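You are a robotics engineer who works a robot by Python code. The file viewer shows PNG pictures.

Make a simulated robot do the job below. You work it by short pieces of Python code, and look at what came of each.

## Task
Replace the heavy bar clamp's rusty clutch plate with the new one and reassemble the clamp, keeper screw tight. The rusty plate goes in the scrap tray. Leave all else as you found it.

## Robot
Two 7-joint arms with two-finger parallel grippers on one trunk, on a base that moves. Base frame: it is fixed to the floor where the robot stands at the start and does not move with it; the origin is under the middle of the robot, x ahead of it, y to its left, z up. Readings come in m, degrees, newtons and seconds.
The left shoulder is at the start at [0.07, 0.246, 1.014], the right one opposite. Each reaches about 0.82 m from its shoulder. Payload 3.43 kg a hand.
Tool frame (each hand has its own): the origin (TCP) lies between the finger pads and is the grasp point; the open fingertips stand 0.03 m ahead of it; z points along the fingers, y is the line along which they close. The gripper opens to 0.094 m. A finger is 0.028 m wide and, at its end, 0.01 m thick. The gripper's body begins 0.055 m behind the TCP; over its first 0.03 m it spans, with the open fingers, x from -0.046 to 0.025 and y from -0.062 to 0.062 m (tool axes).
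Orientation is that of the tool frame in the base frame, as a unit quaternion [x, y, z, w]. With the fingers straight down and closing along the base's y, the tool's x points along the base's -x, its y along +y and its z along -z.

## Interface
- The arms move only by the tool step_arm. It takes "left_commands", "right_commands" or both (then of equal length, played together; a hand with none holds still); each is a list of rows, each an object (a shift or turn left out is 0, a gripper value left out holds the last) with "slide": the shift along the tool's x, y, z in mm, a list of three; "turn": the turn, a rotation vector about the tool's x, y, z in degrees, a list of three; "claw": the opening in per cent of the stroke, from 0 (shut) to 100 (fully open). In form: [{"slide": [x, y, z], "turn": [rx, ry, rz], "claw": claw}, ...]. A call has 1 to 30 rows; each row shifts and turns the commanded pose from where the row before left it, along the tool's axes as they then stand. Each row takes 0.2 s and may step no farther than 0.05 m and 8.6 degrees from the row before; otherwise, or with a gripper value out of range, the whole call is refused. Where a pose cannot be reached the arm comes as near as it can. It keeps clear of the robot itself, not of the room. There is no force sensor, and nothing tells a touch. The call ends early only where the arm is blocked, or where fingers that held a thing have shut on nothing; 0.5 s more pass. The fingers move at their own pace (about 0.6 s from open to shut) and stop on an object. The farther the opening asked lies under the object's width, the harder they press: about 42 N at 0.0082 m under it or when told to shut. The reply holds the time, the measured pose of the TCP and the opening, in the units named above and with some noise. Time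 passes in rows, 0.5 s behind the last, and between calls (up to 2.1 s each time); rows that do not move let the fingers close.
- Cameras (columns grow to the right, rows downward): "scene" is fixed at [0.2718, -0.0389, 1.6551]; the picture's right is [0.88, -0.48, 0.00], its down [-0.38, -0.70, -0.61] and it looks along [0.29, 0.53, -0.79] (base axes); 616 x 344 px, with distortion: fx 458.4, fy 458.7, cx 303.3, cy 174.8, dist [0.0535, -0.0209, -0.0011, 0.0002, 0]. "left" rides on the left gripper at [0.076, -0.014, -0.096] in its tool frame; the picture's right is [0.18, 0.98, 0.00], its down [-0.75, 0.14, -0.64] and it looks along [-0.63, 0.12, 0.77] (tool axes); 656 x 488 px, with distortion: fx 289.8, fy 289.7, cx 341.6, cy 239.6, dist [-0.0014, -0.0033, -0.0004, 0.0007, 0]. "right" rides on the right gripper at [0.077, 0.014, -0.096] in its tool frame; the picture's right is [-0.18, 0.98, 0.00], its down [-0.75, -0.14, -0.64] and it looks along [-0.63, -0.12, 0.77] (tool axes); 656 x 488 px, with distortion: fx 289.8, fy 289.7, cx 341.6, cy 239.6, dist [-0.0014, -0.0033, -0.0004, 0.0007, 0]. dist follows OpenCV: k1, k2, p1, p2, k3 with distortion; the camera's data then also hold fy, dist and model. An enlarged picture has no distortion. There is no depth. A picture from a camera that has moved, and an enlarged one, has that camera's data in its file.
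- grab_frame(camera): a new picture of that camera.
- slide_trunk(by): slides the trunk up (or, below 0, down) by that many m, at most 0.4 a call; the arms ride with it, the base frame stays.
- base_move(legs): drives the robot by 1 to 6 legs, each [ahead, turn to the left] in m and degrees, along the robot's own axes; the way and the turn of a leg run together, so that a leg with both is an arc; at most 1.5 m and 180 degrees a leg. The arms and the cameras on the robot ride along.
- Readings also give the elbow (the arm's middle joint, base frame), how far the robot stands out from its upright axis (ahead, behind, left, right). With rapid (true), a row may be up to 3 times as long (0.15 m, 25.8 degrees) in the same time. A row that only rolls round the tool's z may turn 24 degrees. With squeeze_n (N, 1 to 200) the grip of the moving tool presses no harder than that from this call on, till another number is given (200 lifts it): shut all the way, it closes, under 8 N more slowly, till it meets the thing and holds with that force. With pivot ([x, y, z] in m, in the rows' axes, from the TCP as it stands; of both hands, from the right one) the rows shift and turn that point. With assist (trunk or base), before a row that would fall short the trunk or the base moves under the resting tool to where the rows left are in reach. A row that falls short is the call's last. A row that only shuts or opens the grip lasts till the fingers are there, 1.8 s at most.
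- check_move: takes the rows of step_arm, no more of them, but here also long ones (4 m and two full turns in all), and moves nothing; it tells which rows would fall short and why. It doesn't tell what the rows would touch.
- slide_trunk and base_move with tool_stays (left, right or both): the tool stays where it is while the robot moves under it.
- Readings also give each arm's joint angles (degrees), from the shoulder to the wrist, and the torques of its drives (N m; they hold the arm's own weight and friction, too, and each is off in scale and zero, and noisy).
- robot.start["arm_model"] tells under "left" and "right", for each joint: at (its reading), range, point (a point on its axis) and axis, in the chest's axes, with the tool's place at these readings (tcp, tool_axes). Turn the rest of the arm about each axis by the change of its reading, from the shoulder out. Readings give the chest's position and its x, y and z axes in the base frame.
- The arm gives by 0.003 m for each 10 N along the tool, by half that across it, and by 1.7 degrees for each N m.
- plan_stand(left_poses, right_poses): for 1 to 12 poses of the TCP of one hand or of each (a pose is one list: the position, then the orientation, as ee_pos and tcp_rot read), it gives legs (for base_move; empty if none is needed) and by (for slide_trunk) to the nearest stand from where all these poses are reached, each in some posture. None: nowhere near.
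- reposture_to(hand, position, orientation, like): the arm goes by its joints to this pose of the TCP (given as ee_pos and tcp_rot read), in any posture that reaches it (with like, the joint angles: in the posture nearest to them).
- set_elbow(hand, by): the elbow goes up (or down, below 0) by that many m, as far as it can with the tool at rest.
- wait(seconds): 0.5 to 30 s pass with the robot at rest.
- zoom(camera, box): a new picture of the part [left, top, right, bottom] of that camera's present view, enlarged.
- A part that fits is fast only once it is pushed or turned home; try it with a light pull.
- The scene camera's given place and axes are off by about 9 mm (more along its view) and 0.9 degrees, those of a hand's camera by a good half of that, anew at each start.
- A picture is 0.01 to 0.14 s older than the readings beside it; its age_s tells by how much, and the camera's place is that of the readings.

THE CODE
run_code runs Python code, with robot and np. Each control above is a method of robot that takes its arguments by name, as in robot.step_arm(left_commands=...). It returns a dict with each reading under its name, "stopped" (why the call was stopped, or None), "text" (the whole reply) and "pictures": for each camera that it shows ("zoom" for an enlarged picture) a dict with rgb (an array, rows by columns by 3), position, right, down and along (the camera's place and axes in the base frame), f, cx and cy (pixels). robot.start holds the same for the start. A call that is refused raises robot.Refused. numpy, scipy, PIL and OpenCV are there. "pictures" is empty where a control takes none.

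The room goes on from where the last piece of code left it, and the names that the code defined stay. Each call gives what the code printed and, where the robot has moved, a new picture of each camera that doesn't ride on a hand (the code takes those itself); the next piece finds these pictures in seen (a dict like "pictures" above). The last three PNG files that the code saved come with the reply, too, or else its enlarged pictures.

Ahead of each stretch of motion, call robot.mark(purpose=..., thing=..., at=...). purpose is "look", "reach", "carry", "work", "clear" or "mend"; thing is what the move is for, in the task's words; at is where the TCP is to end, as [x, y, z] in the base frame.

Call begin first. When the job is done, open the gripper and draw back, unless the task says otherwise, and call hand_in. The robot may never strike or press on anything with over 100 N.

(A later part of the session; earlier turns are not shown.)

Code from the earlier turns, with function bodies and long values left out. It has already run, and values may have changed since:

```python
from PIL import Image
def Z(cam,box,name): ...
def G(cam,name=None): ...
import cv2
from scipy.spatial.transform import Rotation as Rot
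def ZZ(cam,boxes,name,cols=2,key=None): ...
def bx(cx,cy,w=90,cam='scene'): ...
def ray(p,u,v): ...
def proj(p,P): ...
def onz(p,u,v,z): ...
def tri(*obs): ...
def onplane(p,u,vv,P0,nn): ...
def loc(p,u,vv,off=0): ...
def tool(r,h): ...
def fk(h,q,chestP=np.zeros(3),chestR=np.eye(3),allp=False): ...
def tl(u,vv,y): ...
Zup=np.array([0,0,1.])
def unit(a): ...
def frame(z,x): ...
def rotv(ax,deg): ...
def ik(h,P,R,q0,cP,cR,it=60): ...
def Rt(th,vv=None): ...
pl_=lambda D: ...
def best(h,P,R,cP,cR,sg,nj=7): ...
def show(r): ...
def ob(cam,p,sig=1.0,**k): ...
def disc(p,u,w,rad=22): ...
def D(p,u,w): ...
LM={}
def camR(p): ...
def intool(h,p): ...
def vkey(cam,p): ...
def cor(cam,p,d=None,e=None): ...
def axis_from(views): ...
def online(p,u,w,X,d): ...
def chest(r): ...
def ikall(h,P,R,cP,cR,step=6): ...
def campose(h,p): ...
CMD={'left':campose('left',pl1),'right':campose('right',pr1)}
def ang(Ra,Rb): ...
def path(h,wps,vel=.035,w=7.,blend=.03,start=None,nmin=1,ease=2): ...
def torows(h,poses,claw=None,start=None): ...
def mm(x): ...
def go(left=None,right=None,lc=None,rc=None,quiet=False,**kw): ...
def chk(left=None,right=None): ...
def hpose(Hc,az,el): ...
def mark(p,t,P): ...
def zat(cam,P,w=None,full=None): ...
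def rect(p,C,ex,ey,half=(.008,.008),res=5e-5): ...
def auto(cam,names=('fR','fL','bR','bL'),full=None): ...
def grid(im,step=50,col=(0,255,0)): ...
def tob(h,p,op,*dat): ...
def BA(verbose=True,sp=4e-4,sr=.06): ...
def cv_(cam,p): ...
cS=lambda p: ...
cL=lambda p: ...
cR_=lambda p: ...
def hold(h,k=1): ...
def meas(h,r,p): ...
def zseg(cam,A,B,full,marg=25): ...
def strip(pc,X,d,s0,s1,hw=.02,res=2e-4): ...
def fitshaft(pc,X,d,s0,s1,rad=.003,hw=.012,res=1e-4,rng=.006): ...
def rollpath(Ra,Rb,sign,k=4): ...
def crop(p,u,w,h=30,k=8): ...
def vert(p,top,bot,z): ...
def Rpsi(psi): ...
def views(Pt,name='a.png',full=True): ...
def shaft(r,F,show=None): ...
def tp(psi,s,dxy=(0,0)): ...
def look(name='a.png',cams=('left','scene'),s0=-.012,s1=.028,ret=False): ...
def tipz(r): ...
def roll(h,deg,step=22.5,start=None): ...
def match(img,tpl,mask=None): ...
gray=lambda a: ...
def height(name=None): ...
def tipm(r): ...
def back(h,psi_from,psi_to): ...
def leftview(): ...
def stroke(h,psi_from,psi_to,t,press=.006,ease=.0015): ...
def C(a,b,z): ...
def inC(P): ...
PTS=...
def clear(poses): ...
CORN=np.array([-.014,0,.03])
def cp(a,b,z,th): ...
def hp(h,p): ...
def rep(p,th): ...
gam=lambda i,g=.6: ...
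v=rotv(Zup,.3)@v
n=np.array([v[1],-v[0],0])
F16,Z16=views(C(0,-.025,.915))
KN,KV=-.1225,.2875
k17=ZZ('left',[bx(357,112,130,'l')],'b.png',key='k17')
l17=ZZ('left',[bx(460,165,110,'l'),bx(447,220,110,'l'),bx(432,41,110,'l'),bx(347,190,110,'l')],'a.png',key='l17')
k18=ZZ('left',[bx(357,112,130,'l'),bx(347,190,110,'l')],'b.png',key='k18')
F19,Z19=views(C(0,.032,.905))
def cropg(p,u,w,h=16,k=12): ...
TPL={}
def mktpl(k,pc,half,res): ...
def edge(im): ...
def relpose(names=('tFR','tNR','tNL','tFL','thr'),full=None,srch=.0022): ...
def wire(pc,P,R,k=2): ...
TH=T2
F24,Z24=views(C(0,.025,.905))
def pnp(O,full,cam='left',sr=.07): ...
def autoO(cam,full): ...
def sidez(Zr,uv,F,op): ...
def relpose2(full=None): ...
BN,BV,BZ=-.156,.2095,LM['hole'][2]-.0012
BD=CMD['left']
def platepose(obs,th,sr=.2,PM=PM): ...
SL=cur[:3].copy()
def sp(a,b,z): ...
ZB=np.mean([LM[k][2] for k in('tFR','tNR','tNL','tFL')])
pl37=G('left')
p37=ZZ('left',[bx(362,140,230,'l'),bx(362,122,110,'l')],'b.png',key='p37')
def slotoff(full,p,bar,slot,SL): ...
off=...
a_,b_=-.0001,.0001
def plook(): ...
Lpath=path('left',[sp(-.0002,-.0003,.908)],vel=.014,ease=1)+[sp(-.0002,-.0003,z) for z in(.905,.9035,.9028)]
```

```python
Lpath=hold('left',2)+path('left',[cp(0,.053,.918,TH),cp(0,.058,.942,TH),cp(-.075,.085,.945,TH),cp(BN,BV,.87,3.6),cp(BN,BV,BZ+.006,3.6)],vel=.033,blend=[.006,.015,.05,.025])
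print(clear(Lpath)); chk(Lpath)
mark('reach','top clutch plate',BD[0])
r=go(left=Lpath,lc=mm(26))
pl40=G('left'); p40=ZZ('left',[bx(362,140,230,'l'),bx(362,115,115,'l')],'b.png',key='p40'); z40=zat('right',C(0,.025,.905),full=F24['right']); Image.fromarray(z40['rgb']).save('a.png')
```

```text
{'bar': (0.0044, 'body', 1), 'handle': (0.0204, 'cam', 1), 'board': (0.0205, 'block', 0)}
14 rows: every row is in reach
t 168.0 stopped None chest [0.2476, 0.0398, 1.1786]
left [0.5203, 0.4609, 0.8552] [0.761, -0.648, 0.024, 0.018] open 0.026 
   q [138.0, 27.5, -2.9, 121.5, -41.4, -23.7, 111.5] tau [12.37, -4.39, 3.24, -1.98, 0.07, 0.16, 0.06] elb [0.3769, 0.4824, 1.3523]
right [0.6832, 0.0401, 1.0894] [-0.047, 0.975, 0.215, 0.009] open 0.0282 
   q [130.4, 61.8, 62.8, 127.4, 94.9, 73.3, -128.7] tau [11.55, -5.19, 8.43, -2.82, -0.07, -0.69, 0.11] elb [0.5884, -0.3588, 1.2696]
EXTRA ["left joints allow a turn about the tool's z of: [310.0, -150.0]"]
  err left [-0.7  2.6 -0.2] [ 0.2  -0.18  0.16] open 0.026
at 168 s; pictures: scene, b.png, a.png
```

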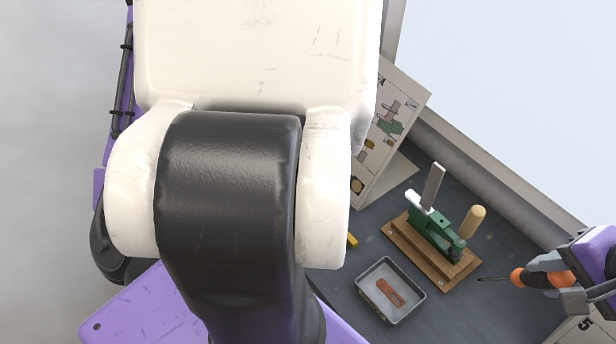

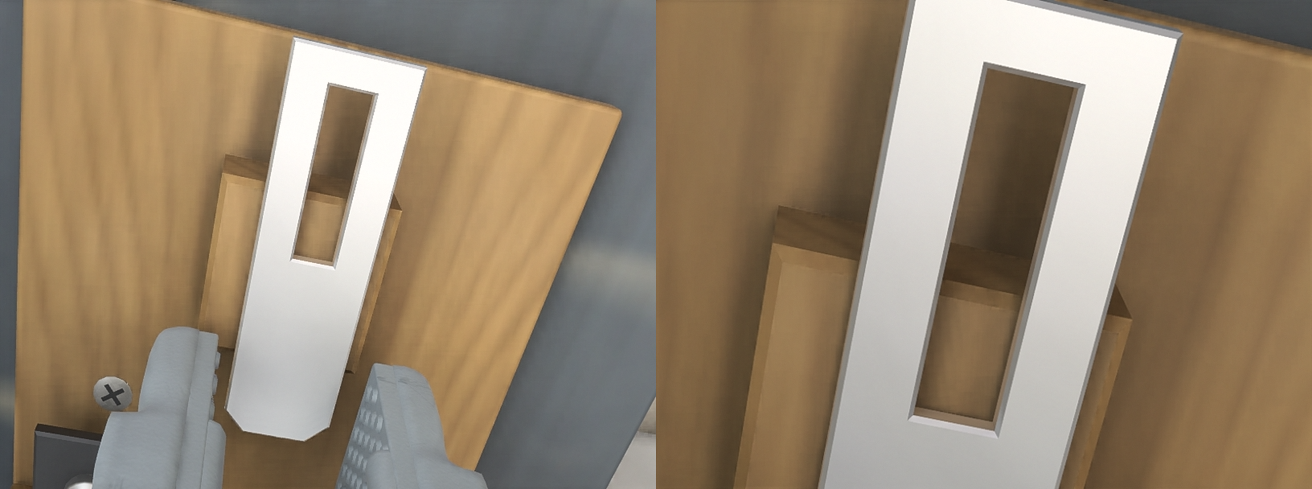

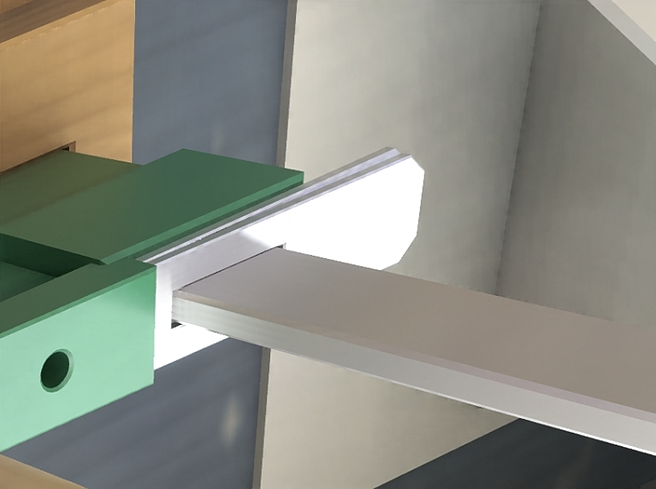

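```python
cur=platepose([(p40[1],dict(eN=(521,38),sF=(328,62),sN=(430,85),sF2=(252,419),sN2=(343,437))),(p40[0],dict(eF=(295,41),tF=(226,409),tN=(329,426),tF2=(244,432),tN2=(303,441)))],3.6)
rel=(Rt(3.6).T@np.column_stack([n,v,Zup])).T@(cur[:3]-CORN); dl=rel-np.array([0,-.0525,.0038]); print(dl)
assert np.abs(dl).max()<.007
BG=cp(BN+dl[0],BV+dl[1],BZ+.006+dl[2],3.6)
r=go(left=[(BG[0]+[0,0,.0015],BG[1]),BG,BG,BG],lc={3:0},quiet=True)
p41=ZZ('left',[bx(362,140,230,'l'),bx(362,115,115,'l')],'b.png',key='p41')
```

```text
slot centre in tool [40.41 -0.13 34.58] rel. low corner (n,v,z) [  0.13 -54.59  -1.15] rot [ 0.   -0.03 -0.02] rms 0.71
[ 0.0001 -0.0021 -0.005 ]
EXTRA ["left joints allow a turn about the tool's z of: [310.0, -150.0]"]
  err left [1.8 3.4 0.3] [ 0.2  -0.18  0.16] open 0.019
at 169 s; pictures: scene, b.png
```

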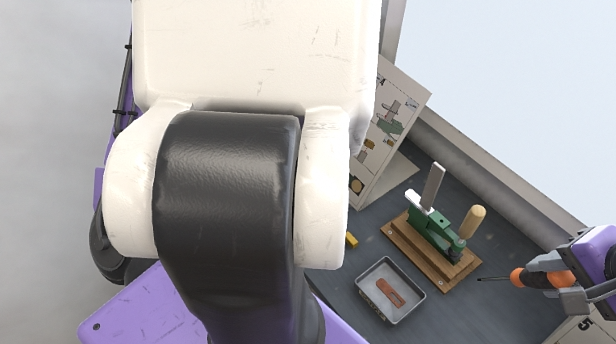

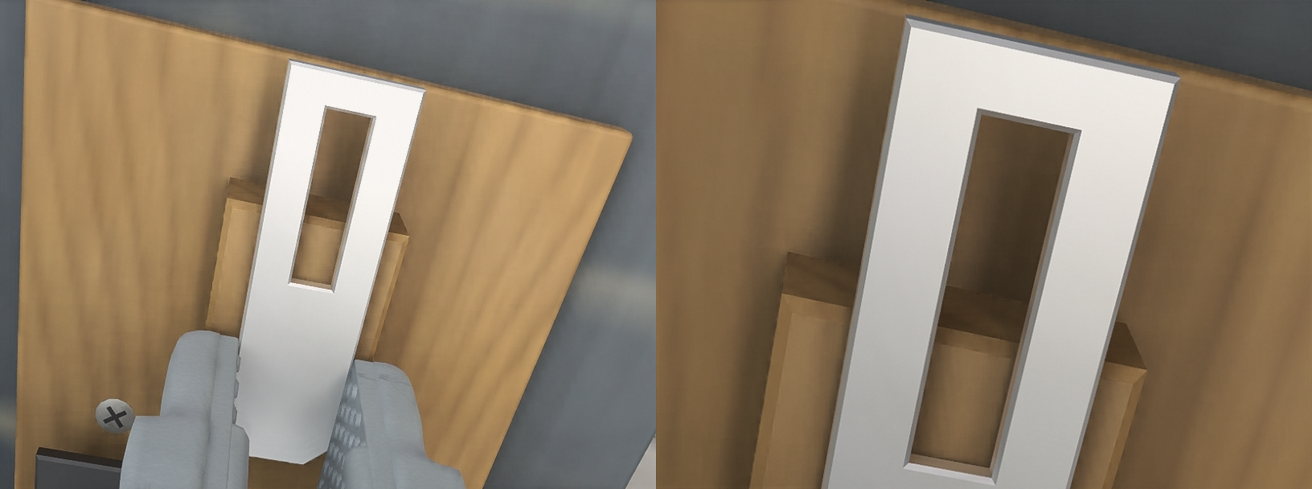

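```python
cur=platepose([(p41[1],dict(eF=(255,26),eN=(517,82),sF=(321,108),sN=(425,131),sF2=(246,467),sN2=(338,484))),(p41[0],dict(tN2=(302,464)))],3.6); SL=cur[:3].copy()
Lpath=path('left',[cp(BN,BV,.90,3.6),cp(-.08,.10,1.05,3),sp(-.0001,0,1.075),sp(-.0001,0,ZB+.0095)],vel=.032,blend=[.04,.06,.02],ease=2)+[sp(-.0001,0,ZB+.0055)]
def okmove(left=None,right=None):
    N=max(len(left or []),len(right or [])); kw={}
    idx=list(range(N)) if N<=30 else sorted(set(np.linspace(0,N-1,30).round().astype(int)))
    for h,ps in(('left',left),('right',right)):
        if ps: ps=ps+[ps[-1]]*(N-len(ps)); kw[h+'_commands']=torows(h,[ps[i] for i in idx])
    t=robot.check_move(**kw)['text']; print(N,t); return t.startswith('every row')
print(clear(Lpath)); assert okmove(Lpath+[sp(0,0,.906)])
mark('carry','top clutch plate',sp(0,0,.9065)[0])
r=go(left=Lpath)
pl42=G('left'); p42=plook()
```

```text
slot centre in tool [38.34 -0.34 29.78] rel. low corner (n,v,z) [  0.34 -52.22   3.51] rot [-0.02 -0.04  0.22] rms 0.72
{'bar': (0.0144, 'fing-', 15), 'handle': (0.1061, 'fing+', 15), 'board': (0.0684, 'fing-', 15)}
17 every row is in reach
t 172.8 stopped None chest [0.2481, 0.0394, 1.1786]
left [0.6997, 0.3282, 1.0654] [0.761, -0.648, 0.016, 0.012] open 0.019 
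   q [146.2, 8.5, 24.5, 94.2, -2.3, -68.3, 127.5] tau [15.19, 0.69, 3.26, -5.5, -0.03, 0.14, 0.02] elb [0.4039, 0.3842, 1.403]
right [0.6836, 0.0396, 1.0891] [-0.047, 0.975, 0.216, 0.009] open 0.0282 
   q [130.4, 61.8, 62.8, 127.4, 94.9, 73.3, -128.7] tau [11.88, -5.05, 8.48, -2.77, -0.04, -0.72, 0.08] elb [0.5884, -0.3588, 1.2696]
EXTRA ["left joints allow a turn about the tool's z of: [360.0, -70.0]"]
  err left [0.4 1.4 1.1] [ 0.23 -0.11  0.16] open 0.019
at 173 s; pictures: scene, b.png
```

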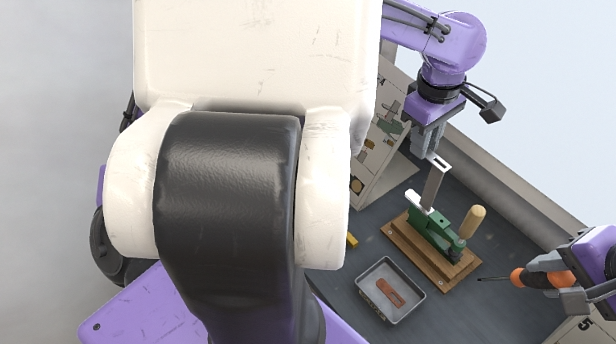

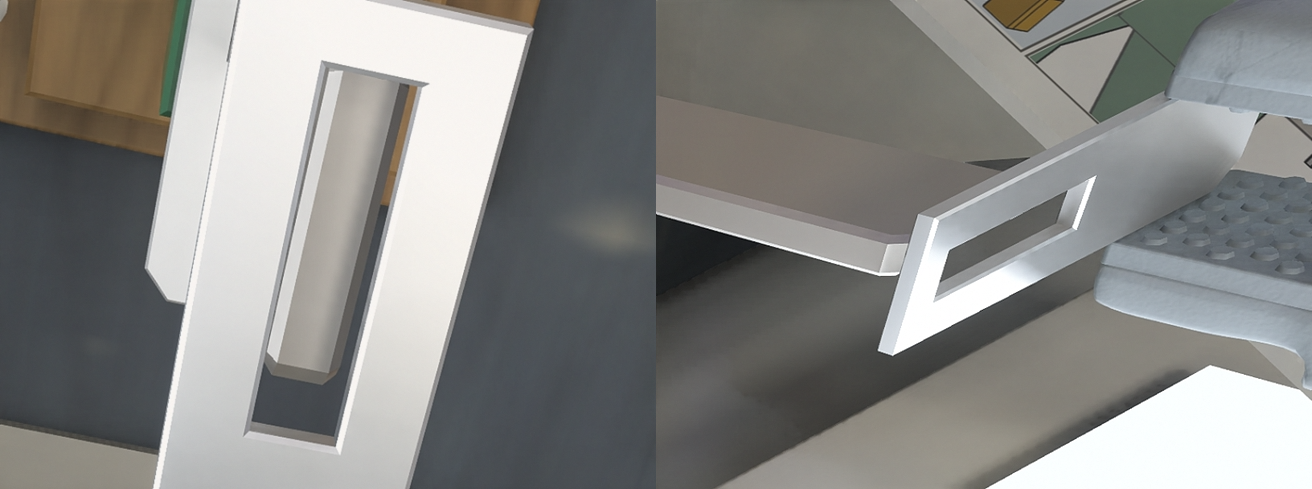

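```python
off=slotoff(pl42,p42,dict(tNL=(329,373),tFL=(279,363)),[(320,61),(429,85),(242,435),(340,454)],SL); print(off*1e3)
dray=ray(cL(p42),333,258)[1]; off2=off+np.array([dray@n,dray@v,dray[2]])/dray[2]*(.0067-off[2]); print(off2*1e3)
```

```text
auto left [('fL2', [0.07, 1.24])]
pnp res [ 0.5 -0.5  1.   0.  -1.2  0.2  0.1 -0.4 -0.7  0.9  0.5  0.6]
slot [   0.42    1.69 1036.07] seen [   0.395    1.795 1036.07 ] yaw 0.5085290682321039 size 7.8500000000000005 27.040000000000003
bar [   0.0025    0.2725 1030.77  ]
[0.3925 1.5225 5.3   ]
[0.5708 1.1467 6.7   ]
at 173 s; pictures: 537_zoom.png
```

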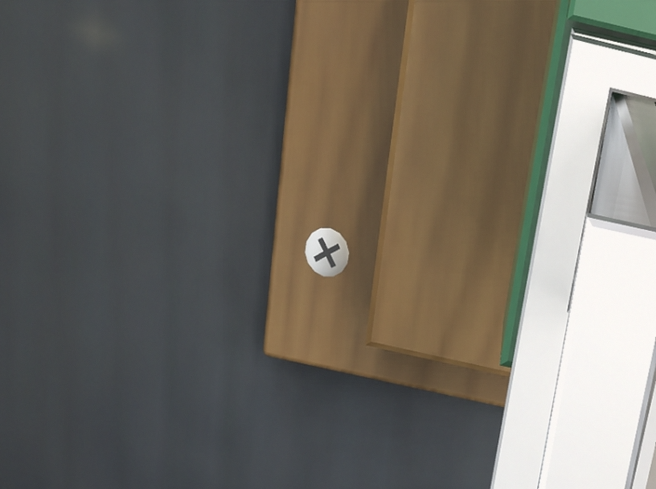

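```python
R2=rotv(Zup,-.4)@Rt(TH); a_,b_=-.0006,-.0012
r=go(left=[sp(a_,b_,ZB+z) for z in(.0045,.003,.0015,-.0005,-.0035,-.0075)],quiet=True); p43=plook()
```

```text
EXTRA ["left joints allow a turn about the tool's z of: [360.0, -70.0]"]
  err left [-0.6  1.8  0.3] [ 0.15 -0.04 -0.01] open 0.019
at 174 s; pictures: scene, b.png
```

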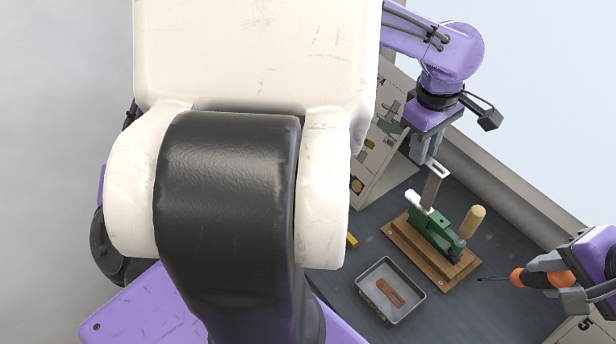

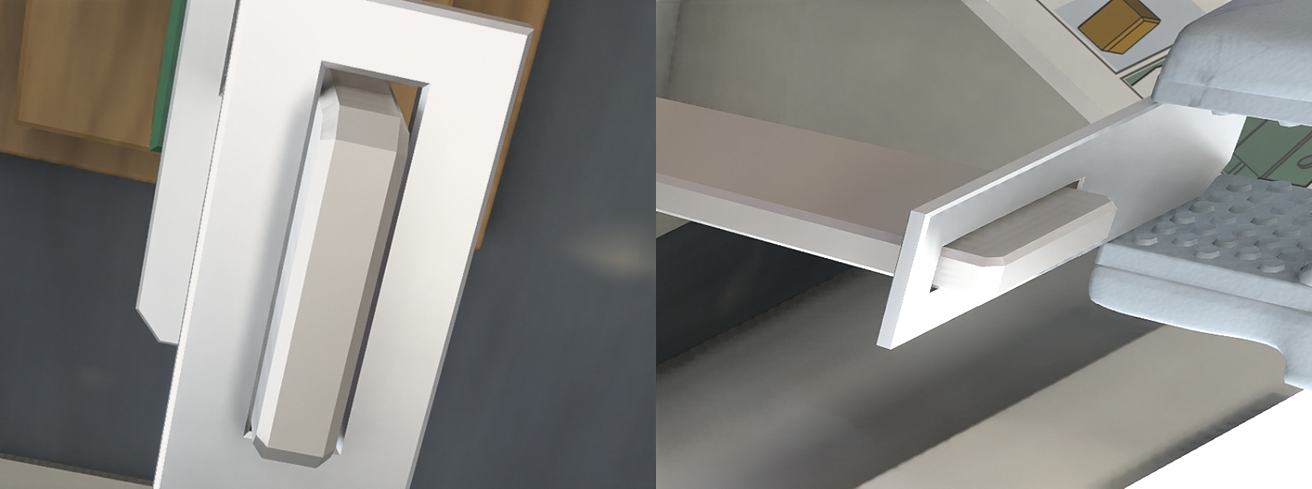

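```python
a_,b_=-.0002,-.0006
Lpath=[sp(a_,b_,ZB-.013)]; Lpath+=path('left',[sp(a_,b_,.911)],vel=.014,ease=1,start=Lpath[-1])+[sp(a_,b_,z) for z in(.908,.9065,.9058)]
r=go(left=Lpath); p44=plook()
```

```text
t 177.4 stopped None chest [0.247, 0.0392, 1.1782]
left [0.6999, 0.3266, 0.9348] [0.757, -0.653, 0.016, 0.013] open 0.019 
   q [131.6, 5.0, 21.5, 94.7, -12.4, -49.4, 123.6] tau [16.63, 0.78, 3.1, -5.03, -0.04, 0.27, 0.02] elb [0.4554, 0.3828, 1.3499]
right [0.6834, 0.0398, 1.0893] [-0.047, 0.975, 0.215, 0.009] open 0.0282 
   q [130.5, 61.8, 62.9, 127.4, 95.0, 73.4, -128.7] tau [11.89, -5.29, 8.37, -2.77, -0.06, -0.69, 0.1] elb [0.592, -0.3646, 1.2706]
EXTRA ["left joints allow a turn about the tool's z of: [340.0, -70.0]"]
  err left [0.3 0.4 0.9] [ 0.15 -0.05 -0.18] open 0.019
at 178 s; pictures: scene, b.png
```

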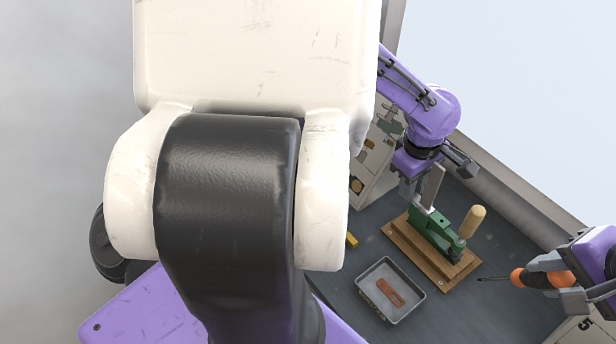

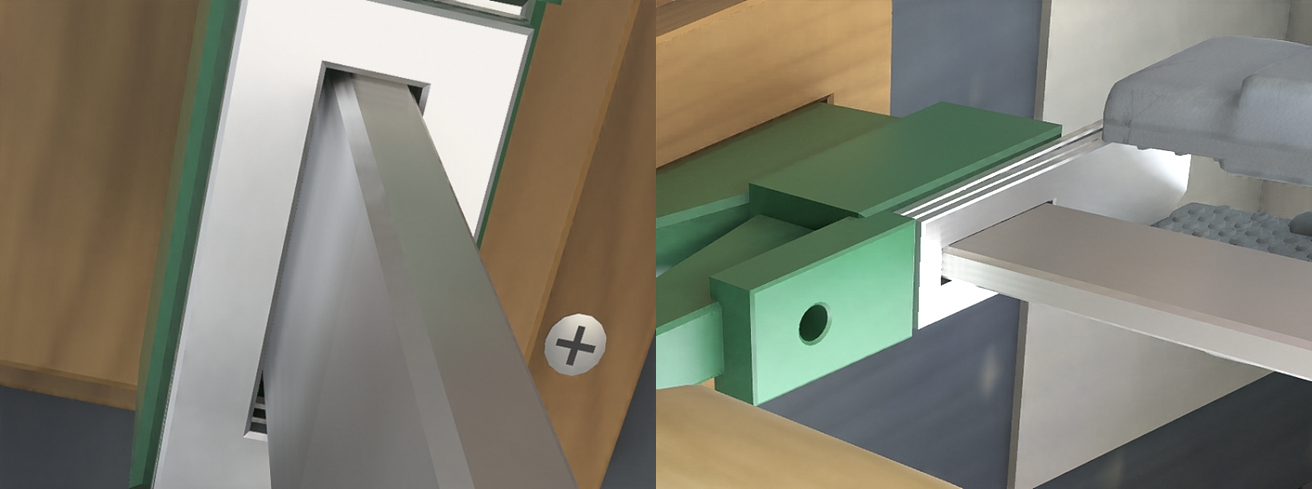

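```python
KG2=cp(KN,KV,.8177,29)
Lpath=hold('left',2)+path('left',[cp(0,.053,.92,TH),cp(0,.058,.944,TH),cp(-.08,.085,.948,6),cp(KN,KV,.885,29),cp(KN,KV,.8345,29)],vel=.033,blend=[.006,.015,.05,.025])
print(clear(Lpath)); assert okmove(Lpath+[KG2])
mark('reach','keeper',KG2[0])
r=go(left=Lpath,lc={0:mm(26),6:mm(32)})
pl45=G('left'); k45=ZZ('left',[bx(357,112,130,'l'),bx(347,190,110,'l')],'b.png',key='k45'); z45=zat('right',C(0,.025,.905),full=F24['right']); Image.fromarray(z45['rgb']).save('a.png')
```

```text
{'bar': (0.0041, 'body', 0), 'handle': (0.0229, 'cam', 1), 'board': (0.0212, 'block', 1)}
17 every row is in reach
t 181.4 stopped None chest [0.2469, 0.0395, 1.1787]
left [0.5386, 0.5562, 0.8687] [0.736, -0.629, 0.191, 0.163] open 0.0316 
   q [131.8, 59.9, 6.8, 92.2, -11.1, -63.3, 81.2] tau [12.36, -7.73, 6.26, -1.78, 0.29, 0.01, 0.0] elb [0.2795, 0.5733, 1.2584]
right [0.6833, 0.0401, 1.0894] [-0.047, 0.975, 0.215, 0.009] open 0.0282 
   q [130.4, 61.8, 62.8, 127.4, 95.0, 73.4, -128.7] tau [11.44, -5.47, 8.38, -2.94, -0.06, -0.7, 0.09] elb [0.592, -0.364, 1.271]
EXTRA ["left joints allow a turn about the tool's z of: [270.0, -130.0]"]
  err left [-1.   1.4  1.2] [-0.08 -0.03 -0.05] open 0.0316
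at 181 s; pictures: scene, b.png, a.png
```

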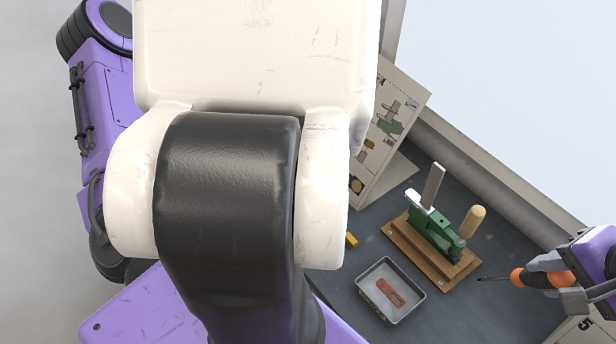

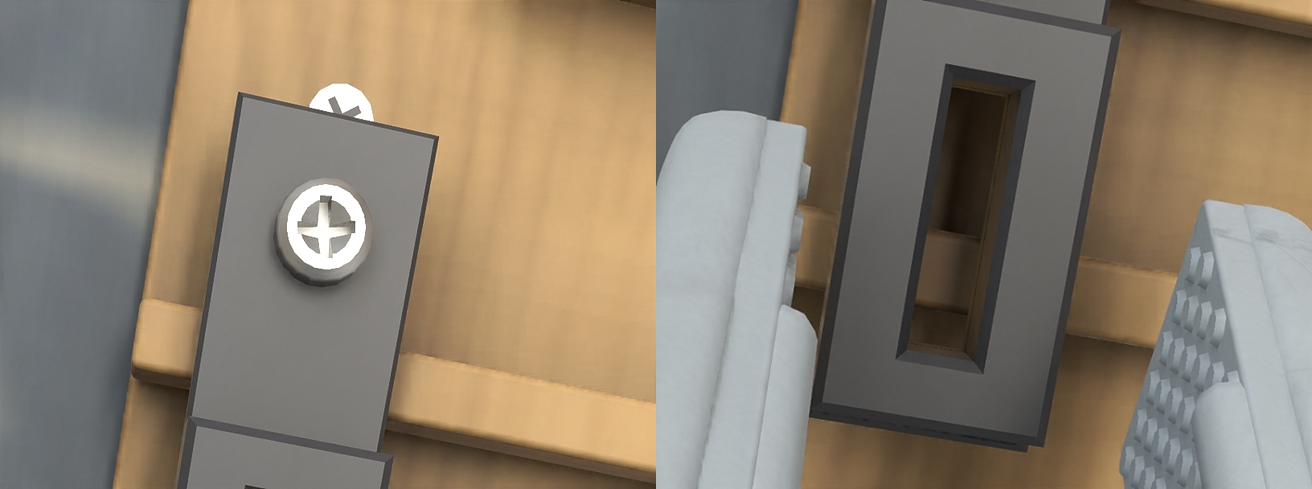

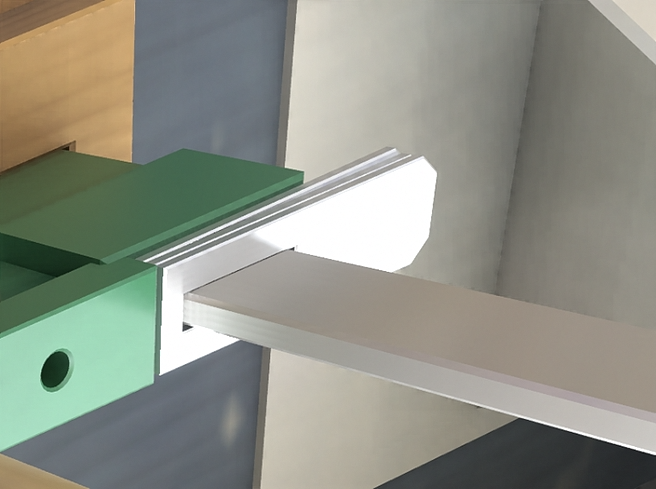

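```python
pk=[cor('left',p) for p in k18]; zk=.8185
Q={'eF':inC(onz(pk[0],269,35,zk)),'eN':inC(onz(pk[0],485,84,zk)),'sc':inC(onz(pk[0],363,184,zk+.0043))}
for k,u in dict(sF=(319,55),sN=(421,75),sF2=(262,387),sN2=(360,404)).items(): Q[k]=inC(onz(pk[1],*u,zk+.010))
c0=np.mean([Q[k] for k in('sF','sN','sF2','sN2')],0); dd=c0-(Q['eF']+Q['eN'])/2; yw=np.degrees(np.arctan2(-dd[0],dd[1])); KM={k:rotv(Zup,-yw)@(q-c0) for k,q in Q.items()}; print(c0,yw,KM)
ref=platepose([(k17[0],dict(eF=(267,42),eN=(481,90))),(l17[3],dict(sF=(317,55),sN=(418,75),sF2=(260,383),sN2=(357,401)))],28,2,KM)
cur=platepose([(k45[0],dict(eF=(243,98),eN=(433,139))),(k45[1],dict(sF=(289,63),sN=(379,81),sF2=(240,358),sN2=(328,373)))],29,.2,KM)
rel=(Rt(29).T@np.column_stack([n,v,Zup])).T@(cur[:3]-CORN); dl=rel-np.array([0,-.0182,.0105]); print(dl); assert np.abs(dl[:2]).max()<.003 and -.02<dl[2]<-.015
KG2=cp(KN+dl[0],KV+dl[1],.8345+dl[2],29)
r=go(left=[(KG2[0]+[0,0,z],KG2[1]) for z in(.011,.004,0,0,0)],lc={4:0},quiet=True)
k46=ZZ('left',[bx(357,112,130,'l'),bx(347,190,110,'l')],'b.png',key='k46')
```

```text
[-122.1575  270.605   828.5   ] 0.058840974527632026 {'eF': array([ 11.05  , -55.9764, -10.    ]), 'eN': array([-11.05  , -56.0037, -10.    ]), 'sc': array([ -0.2071, -43.4048,  -5.7   ]), 'sF': array([  4.3731, -14.0395,   0.    ]), 'sN': array([ -4.3369, -13.9906,   0.    ]), 'sF2': array([ 4.3119, 13.9806,  0.    ]), 'sN2': array([-4.3481, 14.0495,  0.    ])}
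slot centre in tool [ 6.68  0.21 30.25] rel. low corner (n,v,z) [ -0.21 -18.37   9.49] rot [ 0.1   0.02 -0.16] rms 0.28
slot centre in tool [-1.52 -0.65 45.93] rel. low corner (n,v,z) [  0.65 -18.64  -7.88] rot [-0.06  0.02  0.01] rms 0.31
[ 0.0006 -0.0004 -0.0184]
EXTRA ["left joints allow a turn about the tool's z of: [270.0, -130.0]"]
  err left [0.2 0.2 0.6] [-0.08 -0.17  0.08] open 0.0223
at 183 s; pictures: scene, b.png
```

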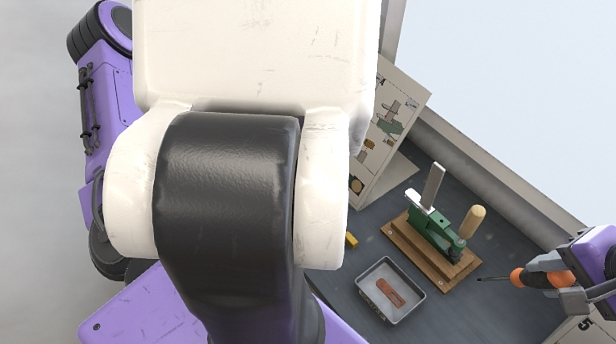

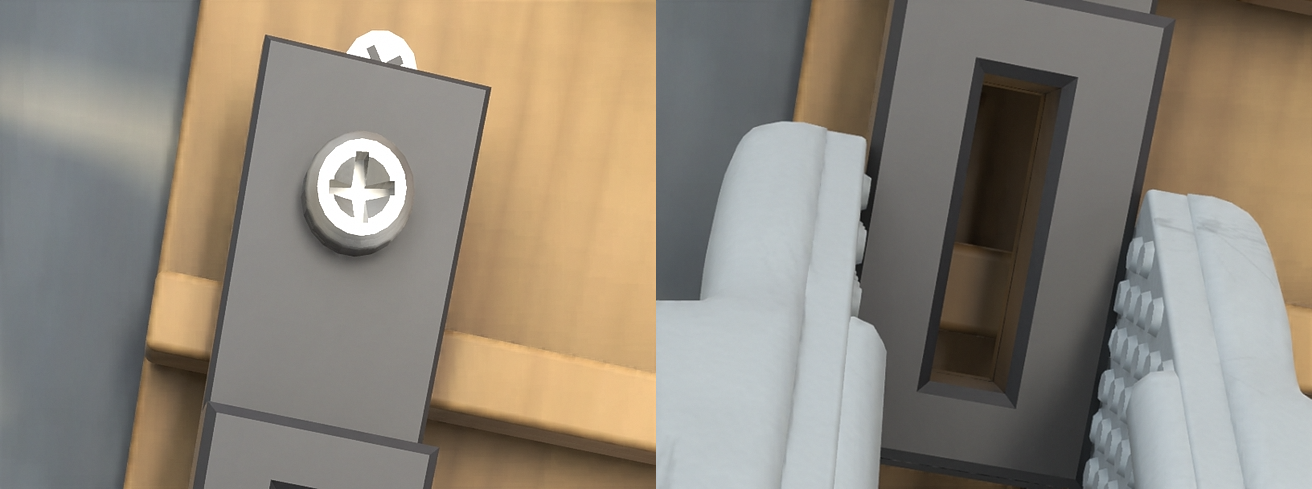

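```python
cur=platepose([(k46[0],dict(eF=(269,40),eN=(485,90))),(k46[1],dict(sF=(319,57),sN=(422,77),sF2=(261,391),sN2=(360,408)))],29,.3,KM); SL=cur[:3].copy(); R2=Rt(28)
Lpath=path('left',[cp(KN,KV,.91,29),cp(-.085,.065,1.06,28),sp(-.0002,-.0003,1.09),sp(-.0002,-.0003,ZB+.019)],vel=.026,blend=[.05,.05,.02],ease=3)+[sp(-.0002,-.0003,ZB+.015)]
print(clear(Lpath),'screw tip to bar',min(np.linalg.norm(PTS['bar']-(P+R@SL-v*.043-Zup*.024),axis=1).min() for P,R in Lpath)); assert okmove(Lpath+[sp(0,0,.919)])
mark('carry','keeper',sp(0,0,.9193)[0])
r=go(left=Lpath)
pl47=G('left'); k47=ZZ('left',[bx(357,112,130,'l'),bx(347,190,110,'l')],'b.png',key='k47'); z47=zat('right',C(0,-.02,1.033),full=F24['right']); s47=zat('scene',C(0,-.015,1.033),full=F24['scene']); Image.fromarray(np.hstack([z47['rgb'],cv2.resize(s47['rgb'][51:295,144:472],(656,489),interpolation=cv2.INTER_CUBIC)])).save('a.png')
```

```text
slot centre in tool [ 7.68  0.18 27.77] rel. low corner (n,v,z) [ -0.18 -17.88  12.46] rot [-0.01 -0.04 -0.28] rms 0.24
{'bar': (0.0087, 'fing-', 22), 'handle': (0.0804, 'fing+', 22), 'board': (0.0362, 'fing-', 0)} screw tip to bar 0.030720935825613745
24 every row is in reach
t 188.0 stopped None chest [0.2464, 0.0395, 1.1789]
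left [0.7038, 0.3082, 1.0657] [0.739, -0.63, 0.182, 0.158] open 0.0223 
   q [140.2, 23.5, 29.1, 94.8, 8.2, -64.2, 114.0] tau [16.0, -1.39, 5.71, -4.7, 0.34, 0.28, -0.01] elb [0.3879, 0.4517, 1.3694]
right [0.6835, 0.0399, 1.0892] [-0.047, 0.975, 0.215, 0.009] open 0.0282 
   q [130.4, 61.8, 62.8, 127.4, 94.9, 73.3, -128.7] tau [11.86, -5.33, 8.41, -2.82, -0.07, -0.68, 0.12] elb [0.592, -0.364, 1.271]
EXTRA ["left joints allow a turn about the tool's z of: [360.0, -80.0]"]
  err left [ 0.9  1.2 -1. ] [0.08 0.26 0.03] open 0.0223
at 188 s; pictures: scene, b.png, a.png
```

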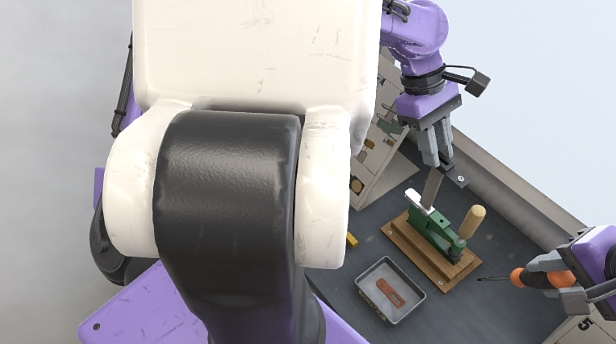

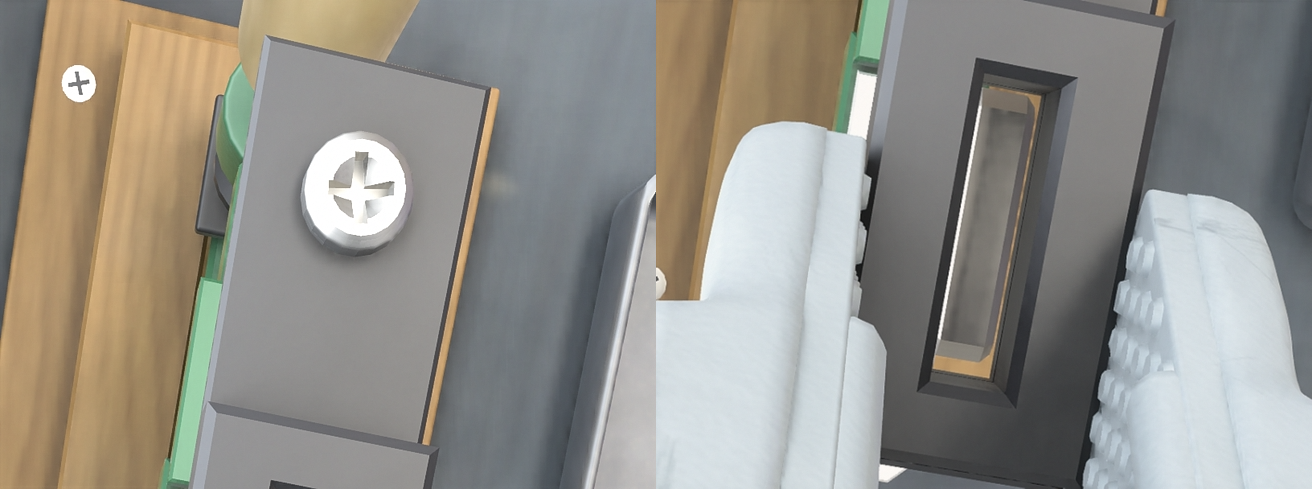

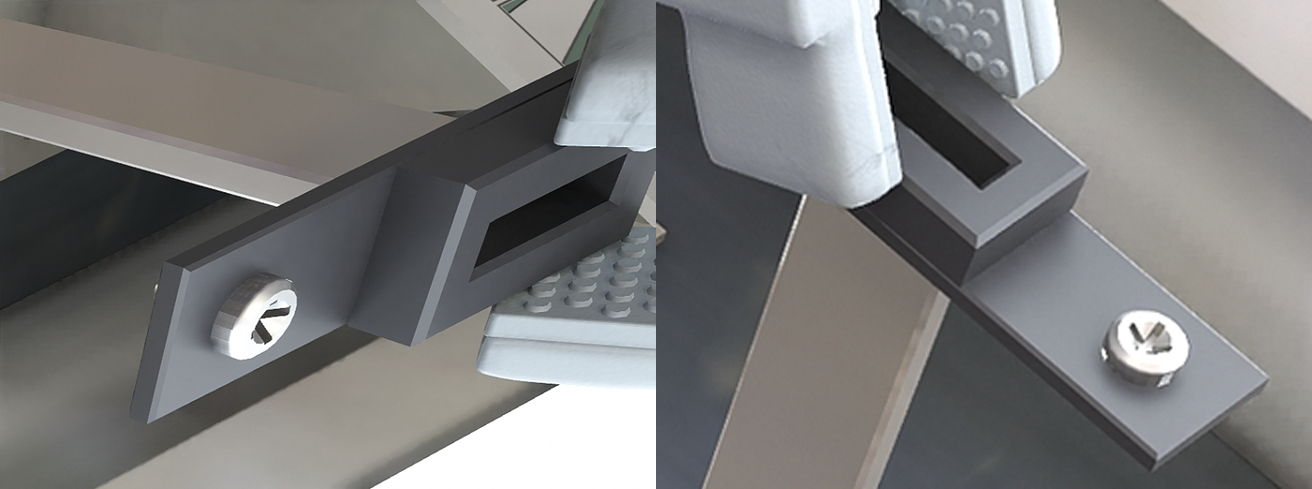

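```python
auto('left',('fR2',),pl47)
off=slotoff(pl47,k47[1],dict(tFR=(326,107),tNR=(369,114),tNL=(329,348),tFL=(286,340)),[(319,57),(422,77),(261,391),(360,408)],SL); print(off*1e3)
pc=dict(cR_(Z19['right'])); pc.update(cx=z47['cx'],cy=z47['cy'],f=z47['f'])
print('eN',[inC(x) if i==0 else x for i,x in enumerate(tri((cL(k47[0]),485,90),(pc,190,270)))],'sN',inC(tri((cL(k47[1]),422,77),(pc,490,221))[0]))
P,R=hp('left',pl47); Rk=R@Rt(29).T@np.column_stack([n,v,Zup])@Rot.from_rotvec(cur[3:]).as_matrix()
print('model eN',inC(P+R@SL+Rk@KM['eN']*1e-3),'slot bottom',inC(P+R@SL+Rk@[0,0,-.013]),'screw',inC(P+R@SL+Rk@KM['sc']*1e-3))
```

```text
auto left [('fR2', [0.32, -0.52])]
auto left [('fL2', 'no', np.float64(11.3))]
pnp res [-0.  -0.1 -1.1 -0.1  1.8  1.1  0.5 -1.1 -1.1  0.2  0.1  0.6  0.4  0.1 -0.1  0.2]
slot [   0.44    0.35 1045.24] seen [   0.44      0.3675 1045.24  ] yaw -0.18400008667933596 size 8.71 28.025
bar [   0.0025    0.2725 1030.77  ]
[ 0.4375  0.095  14.47  ]
eN [array([ -10.76,  -54.52, 1036.41]), [0.2, 0.2]] sN [  -3.9   -13.32 1047.35]
model eN [ -10.95  -55.39 1034.19] slot bottom [   0.42    0.59 1032.25] screw [  -0.02  -42.94 1038.71]
at 188 s; pictures: 565_zoom.png, 566_zoom.png
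```

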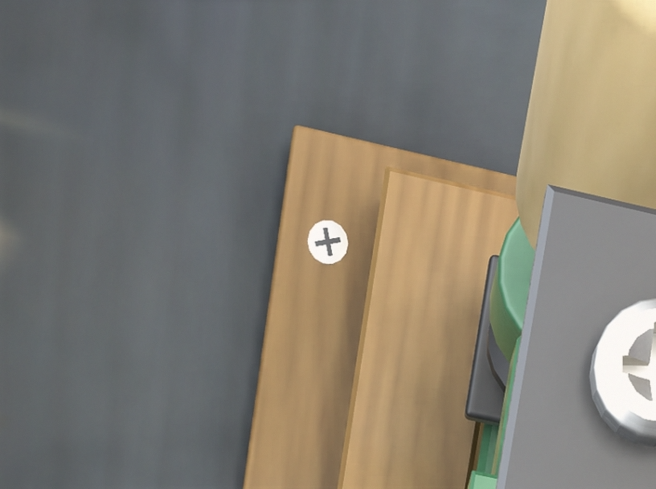

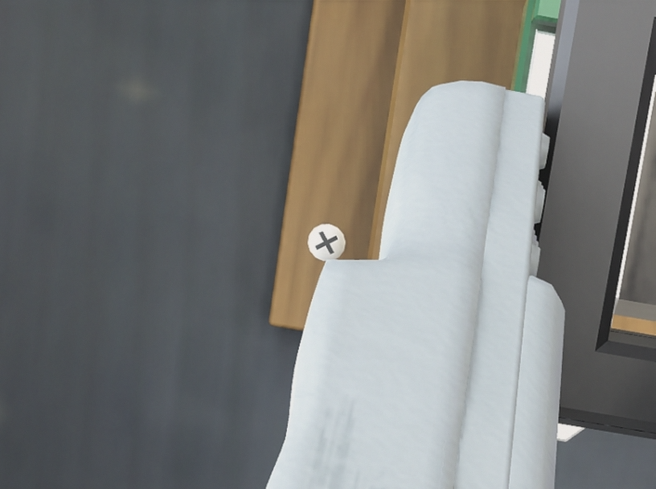

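```python
a_,b_=-.0005,-.0005
r=go(left=[sp(a_,b_,ZB+z) for z in(.0142,.013,.0115,.009,.005,0)],quiet=True)
def klook():
    k=ZZ('left',[bx(357,112,130,'l'),bx(347,190,110,'l')],'b.png'); return k
k48=klook()
```

```text
EXTRA ["left joints allow a turn about the tool's z of: [350.0, -90.0]"]
  err left [-0.4  0.1  0.8] [0.08 0.26 0.03] open 0.0223
at 190 s; pictures: scene, b.png
```

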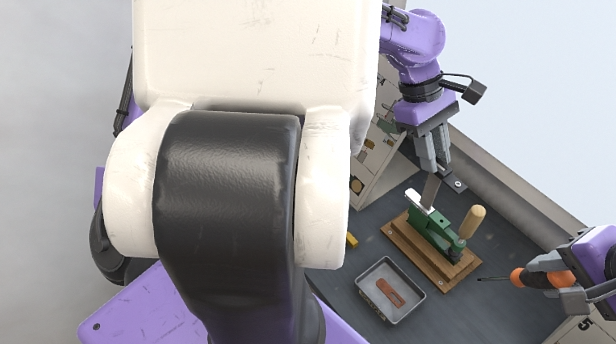

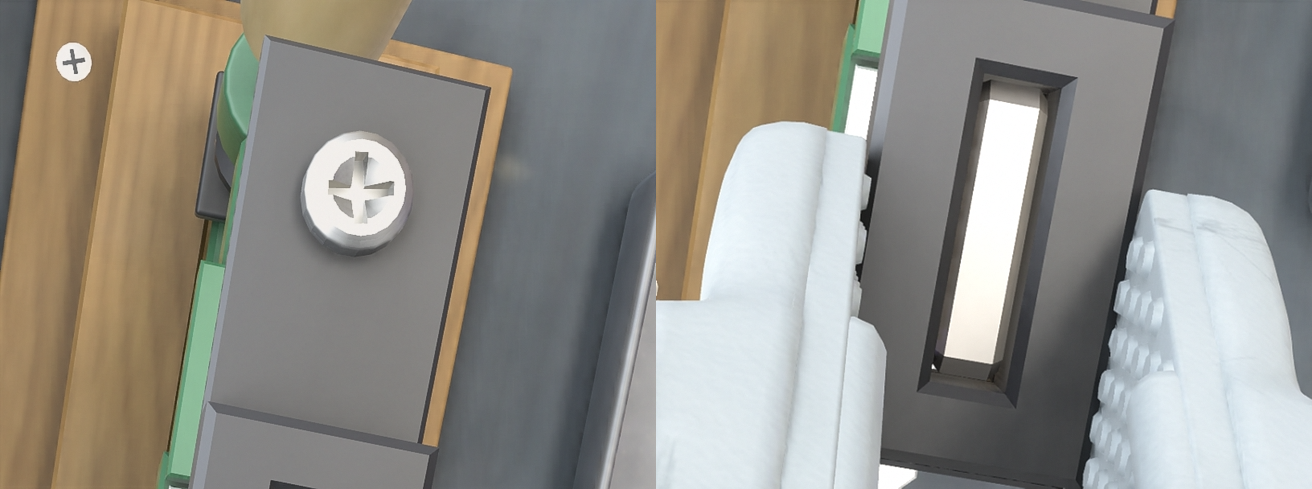

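```python
a_,b_=-.0003,-.0003
Lpath=path('left',[sp(a_,b_,.9305)],vel=.013,ease=1); print(clear(Lpath+[sp(a_,b_,.918)]))
r=go(left=Lpath); TH=28
pl49=G('left'); k49=klook(); auto('left',('fR','fR2'),pl49)
def barO(full,names=('tFR','tNR','tNL','tFL'),srch=.0022):
    O=[]
    for k in names:
        t,half,res,X0=TPL[k]; dist=np.linalg.norm(X0-full['position']); z=zat('left',X0,w=max(110,min(250,5/dist)),full=full); pc=cor('left',z)
        im=rect(pc,X0,v,n,(half+srch,half+srch),res); x,y,s=match(edge(im),edge(t)); off=(np.array([x,y])-(im.shape[0]-t.shape[0])/2)*res
        if s>.5: O.append((z,X0,proj(pc,X0+v*off[0]+n*off[1]),2.))
        print(' ',k,np.round(off*1e3,2),round(s,2),end='')
    print(); return O
pnp(autoO('left',pl49)+barO(pl49),pl49); rep(pl49,28)
def krep(full):
    P,R=hp('left',full); Rk=R@Rt(29).T@np.column_stack([n,v,Zup])@Rot.from_rotvec(cur[3:]).as_matrix()
    print('slot top',inC(P+R@SL),'bottom',inC(P+R@SL+Rk@[0,0,-.013]),'screw head',inC(P+R@SL+Rk@KM['sc']*1e-3),'screw tip',inC(P+R@SL+Rk@(KM['sc']*1e-3+[0,0,-.015])),'hole',inC(LM['thr']))
krep(pl49)
z49=zat('right',C(0,-.025,.915),full=F16['right']); s49=zat('scene',C(0,-.025,.915),full=F16['scene'])
Image.fromarray(np.vstack([np.hstack([crop(Z16['right'],260,285,80,4),crop(z49,260,285,80,4)]),np.hstack([crop(Z16['scene'],357,212,80,4),crop(s49,357,212,80,4)])[120:520]])).save('a.png')
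```

```text
{'bar': (0.0062, 'fing-', 0), 'handle': (0.0723, 'fing+', 1), 'board': (0.0107, 'wrist', 9)}
t 192.1 stopped None chest [0.2474, 0.0394, 1.1774]
left [0.7026, 0.3063, 0.95] [0.738, -0.63, 0.182, 0.158] open 0.0223 
   q [126.6, 22.1, 27.6, 94.7, 2.1, -49.2, 103.8] tau [16.67, -1.22, 5.79, -3.45, 0.31, 0.22, 0.0] elb [0.4289, 0.4575, 1.3186]
right [0.6834, 0.0399, 1.0893] [-0.047, 0.975, 0.215, 0.009] open 0.0282 
   q [130.5, 61.8, 62.9, 127.4, 95.0, 73.4, -128.7] tau [11.68, -5.23, 8.46, -2.78, -0.06, -0.71, 0.12] elb [0.592, -0.364, 1.271]
EXTRA ["left joints allow a turn about the tool's z of: [320.0, -100.0]"]
  err left [-0.2 -0.7 -1.4] [ 0.07  0.24 -0.04] open 0.0223
auto left [('fR', [0.77, -0.76]), ('fR2', [0.92, -0.64])]
  tFR [-0.58  0.17] 0.72  tNR [-0.61  0.14] 0.5  tNL [-0.41  0.1 ] 0.71  tFL [-0.47  0.17] 0.64
pnp res [ 0.1  0.3  0.5 -0.1 -0.  -0.3 -0.3 -0.4  0.1  0.7  0.1  0.4  0.5 -0.6  0.9  0.9]
low corner [  0.04  18.09 916.47] cmd [ -0.12  17.79 918.35] rot err(n,v,z) [0.17 0.1  0.02]
slot top [ -0.11  -0.04 928.57] bottom [ -0.12   0.22 915.57] screw head [ -0.52 -43.32 922.  ] screw tip [ -0.53 -43.02 907.  ] hole [  0.09 -42.55 905.74]
at 192 s; pictures: scene, b.png, a.png
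```

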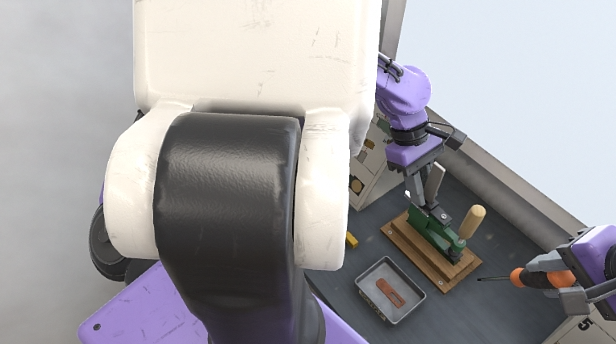

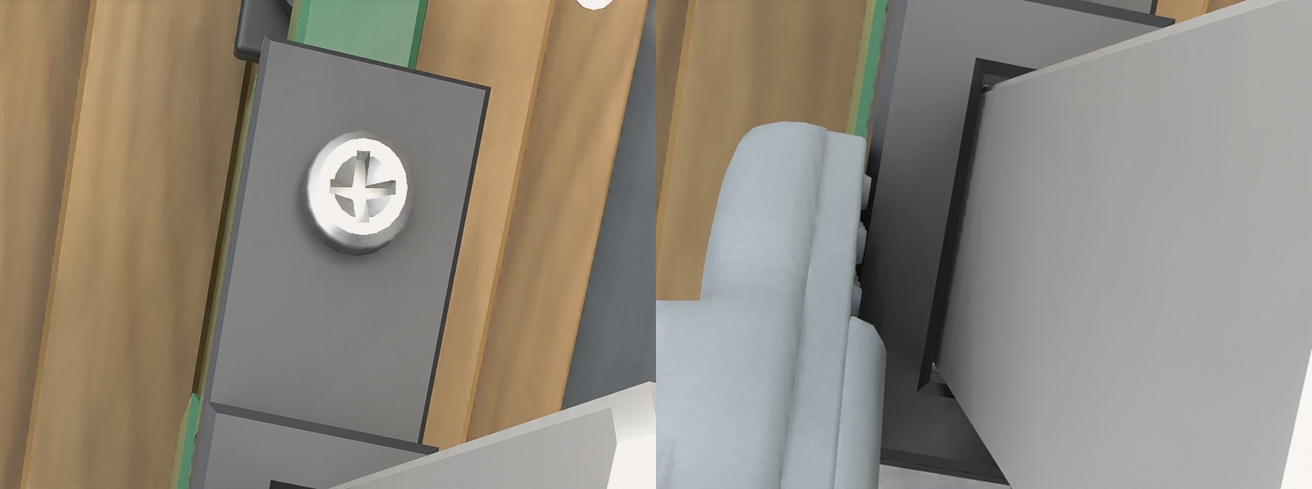

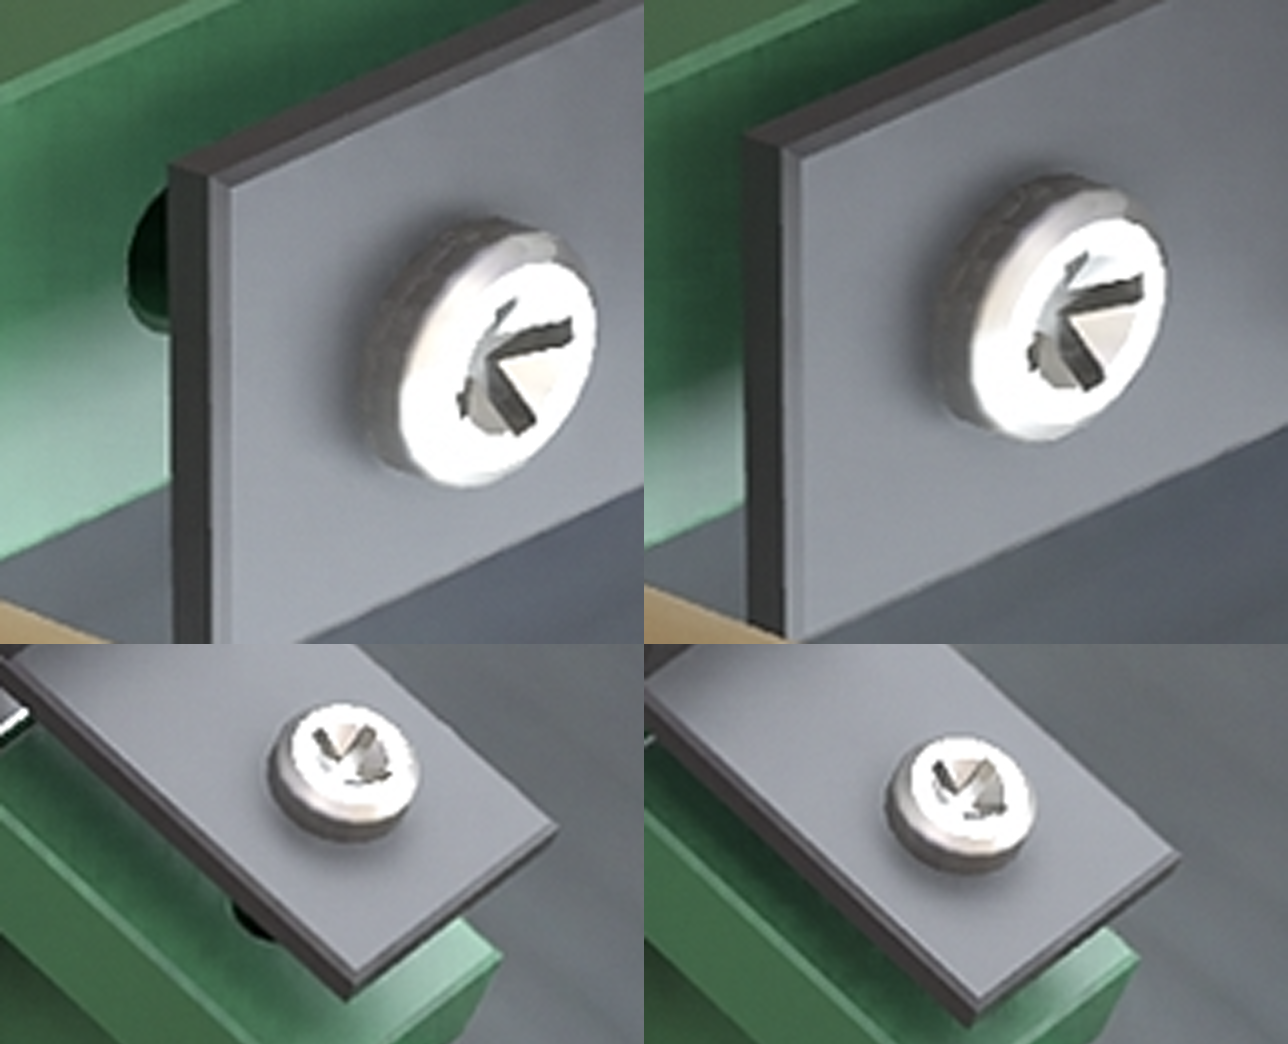

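```python
R2=rotv(Zup,.5)@Rt(28); a_,b_=-.00015,.00005
r=go(left=[sp(a_,b_,z) for z in(.9303,.9295,.928,.9265)],quiet=True)
pl50=G('left'); k50=klook(); auto('left',('fR','fR2'),pl50); pnp(autoO('left',pl50)+barO(pl50),pl50); krep(pl50)
z50=zat('right',C(0,-.025,.915),full=F16['right']); s50=zat('scene',C(0,-.025,.915),full=F16['scene'])
Image.fromarray(np.vstack([np.hstack([crop(z49,260,285,80,4),crop(z50,260,285,80,4)]),np.hstack([crop(s49,357,212,80,4),crop(s50,357,212,80,4)])[120:520]])).save('a.png')
```

```text
EXTRA ["left joints allow a turn about the tool's z of: [320.0, -100.0]"]
  err left [ 0.9 -0.  -0.4] [-0.02  0.09 -0.09] open 0.0223
auto left [('fR', [-0.19, 0.36]), ('fR2', [-0.08, 0.44])]
  tFR [ 0.44 -0.69] 0.73  tNR [ 0.43 -0.7 ] 0.8  tNL [ 0.51 -0.75] 0.69  tFL [ 0.46 -2.18] 0.63
pnp res [ -0.2  -1.1   0.5   1.7   5.2   1.9   4.8   1.7   6.1  -1.  -17.2  -3.2  -1.   -0.7  -0.3  -0.8   0.7   4.2]
slot top [  0.31   0.3  925.93] bottom [  0.29   0.55 912.93] screw head [  0.09 -42.98 919.39] screw tip [  0.06 -42.69 904.39] hole [  0.09 -42.55 905.74]
at 193 s; pictures: scene, b.png, a.png
```

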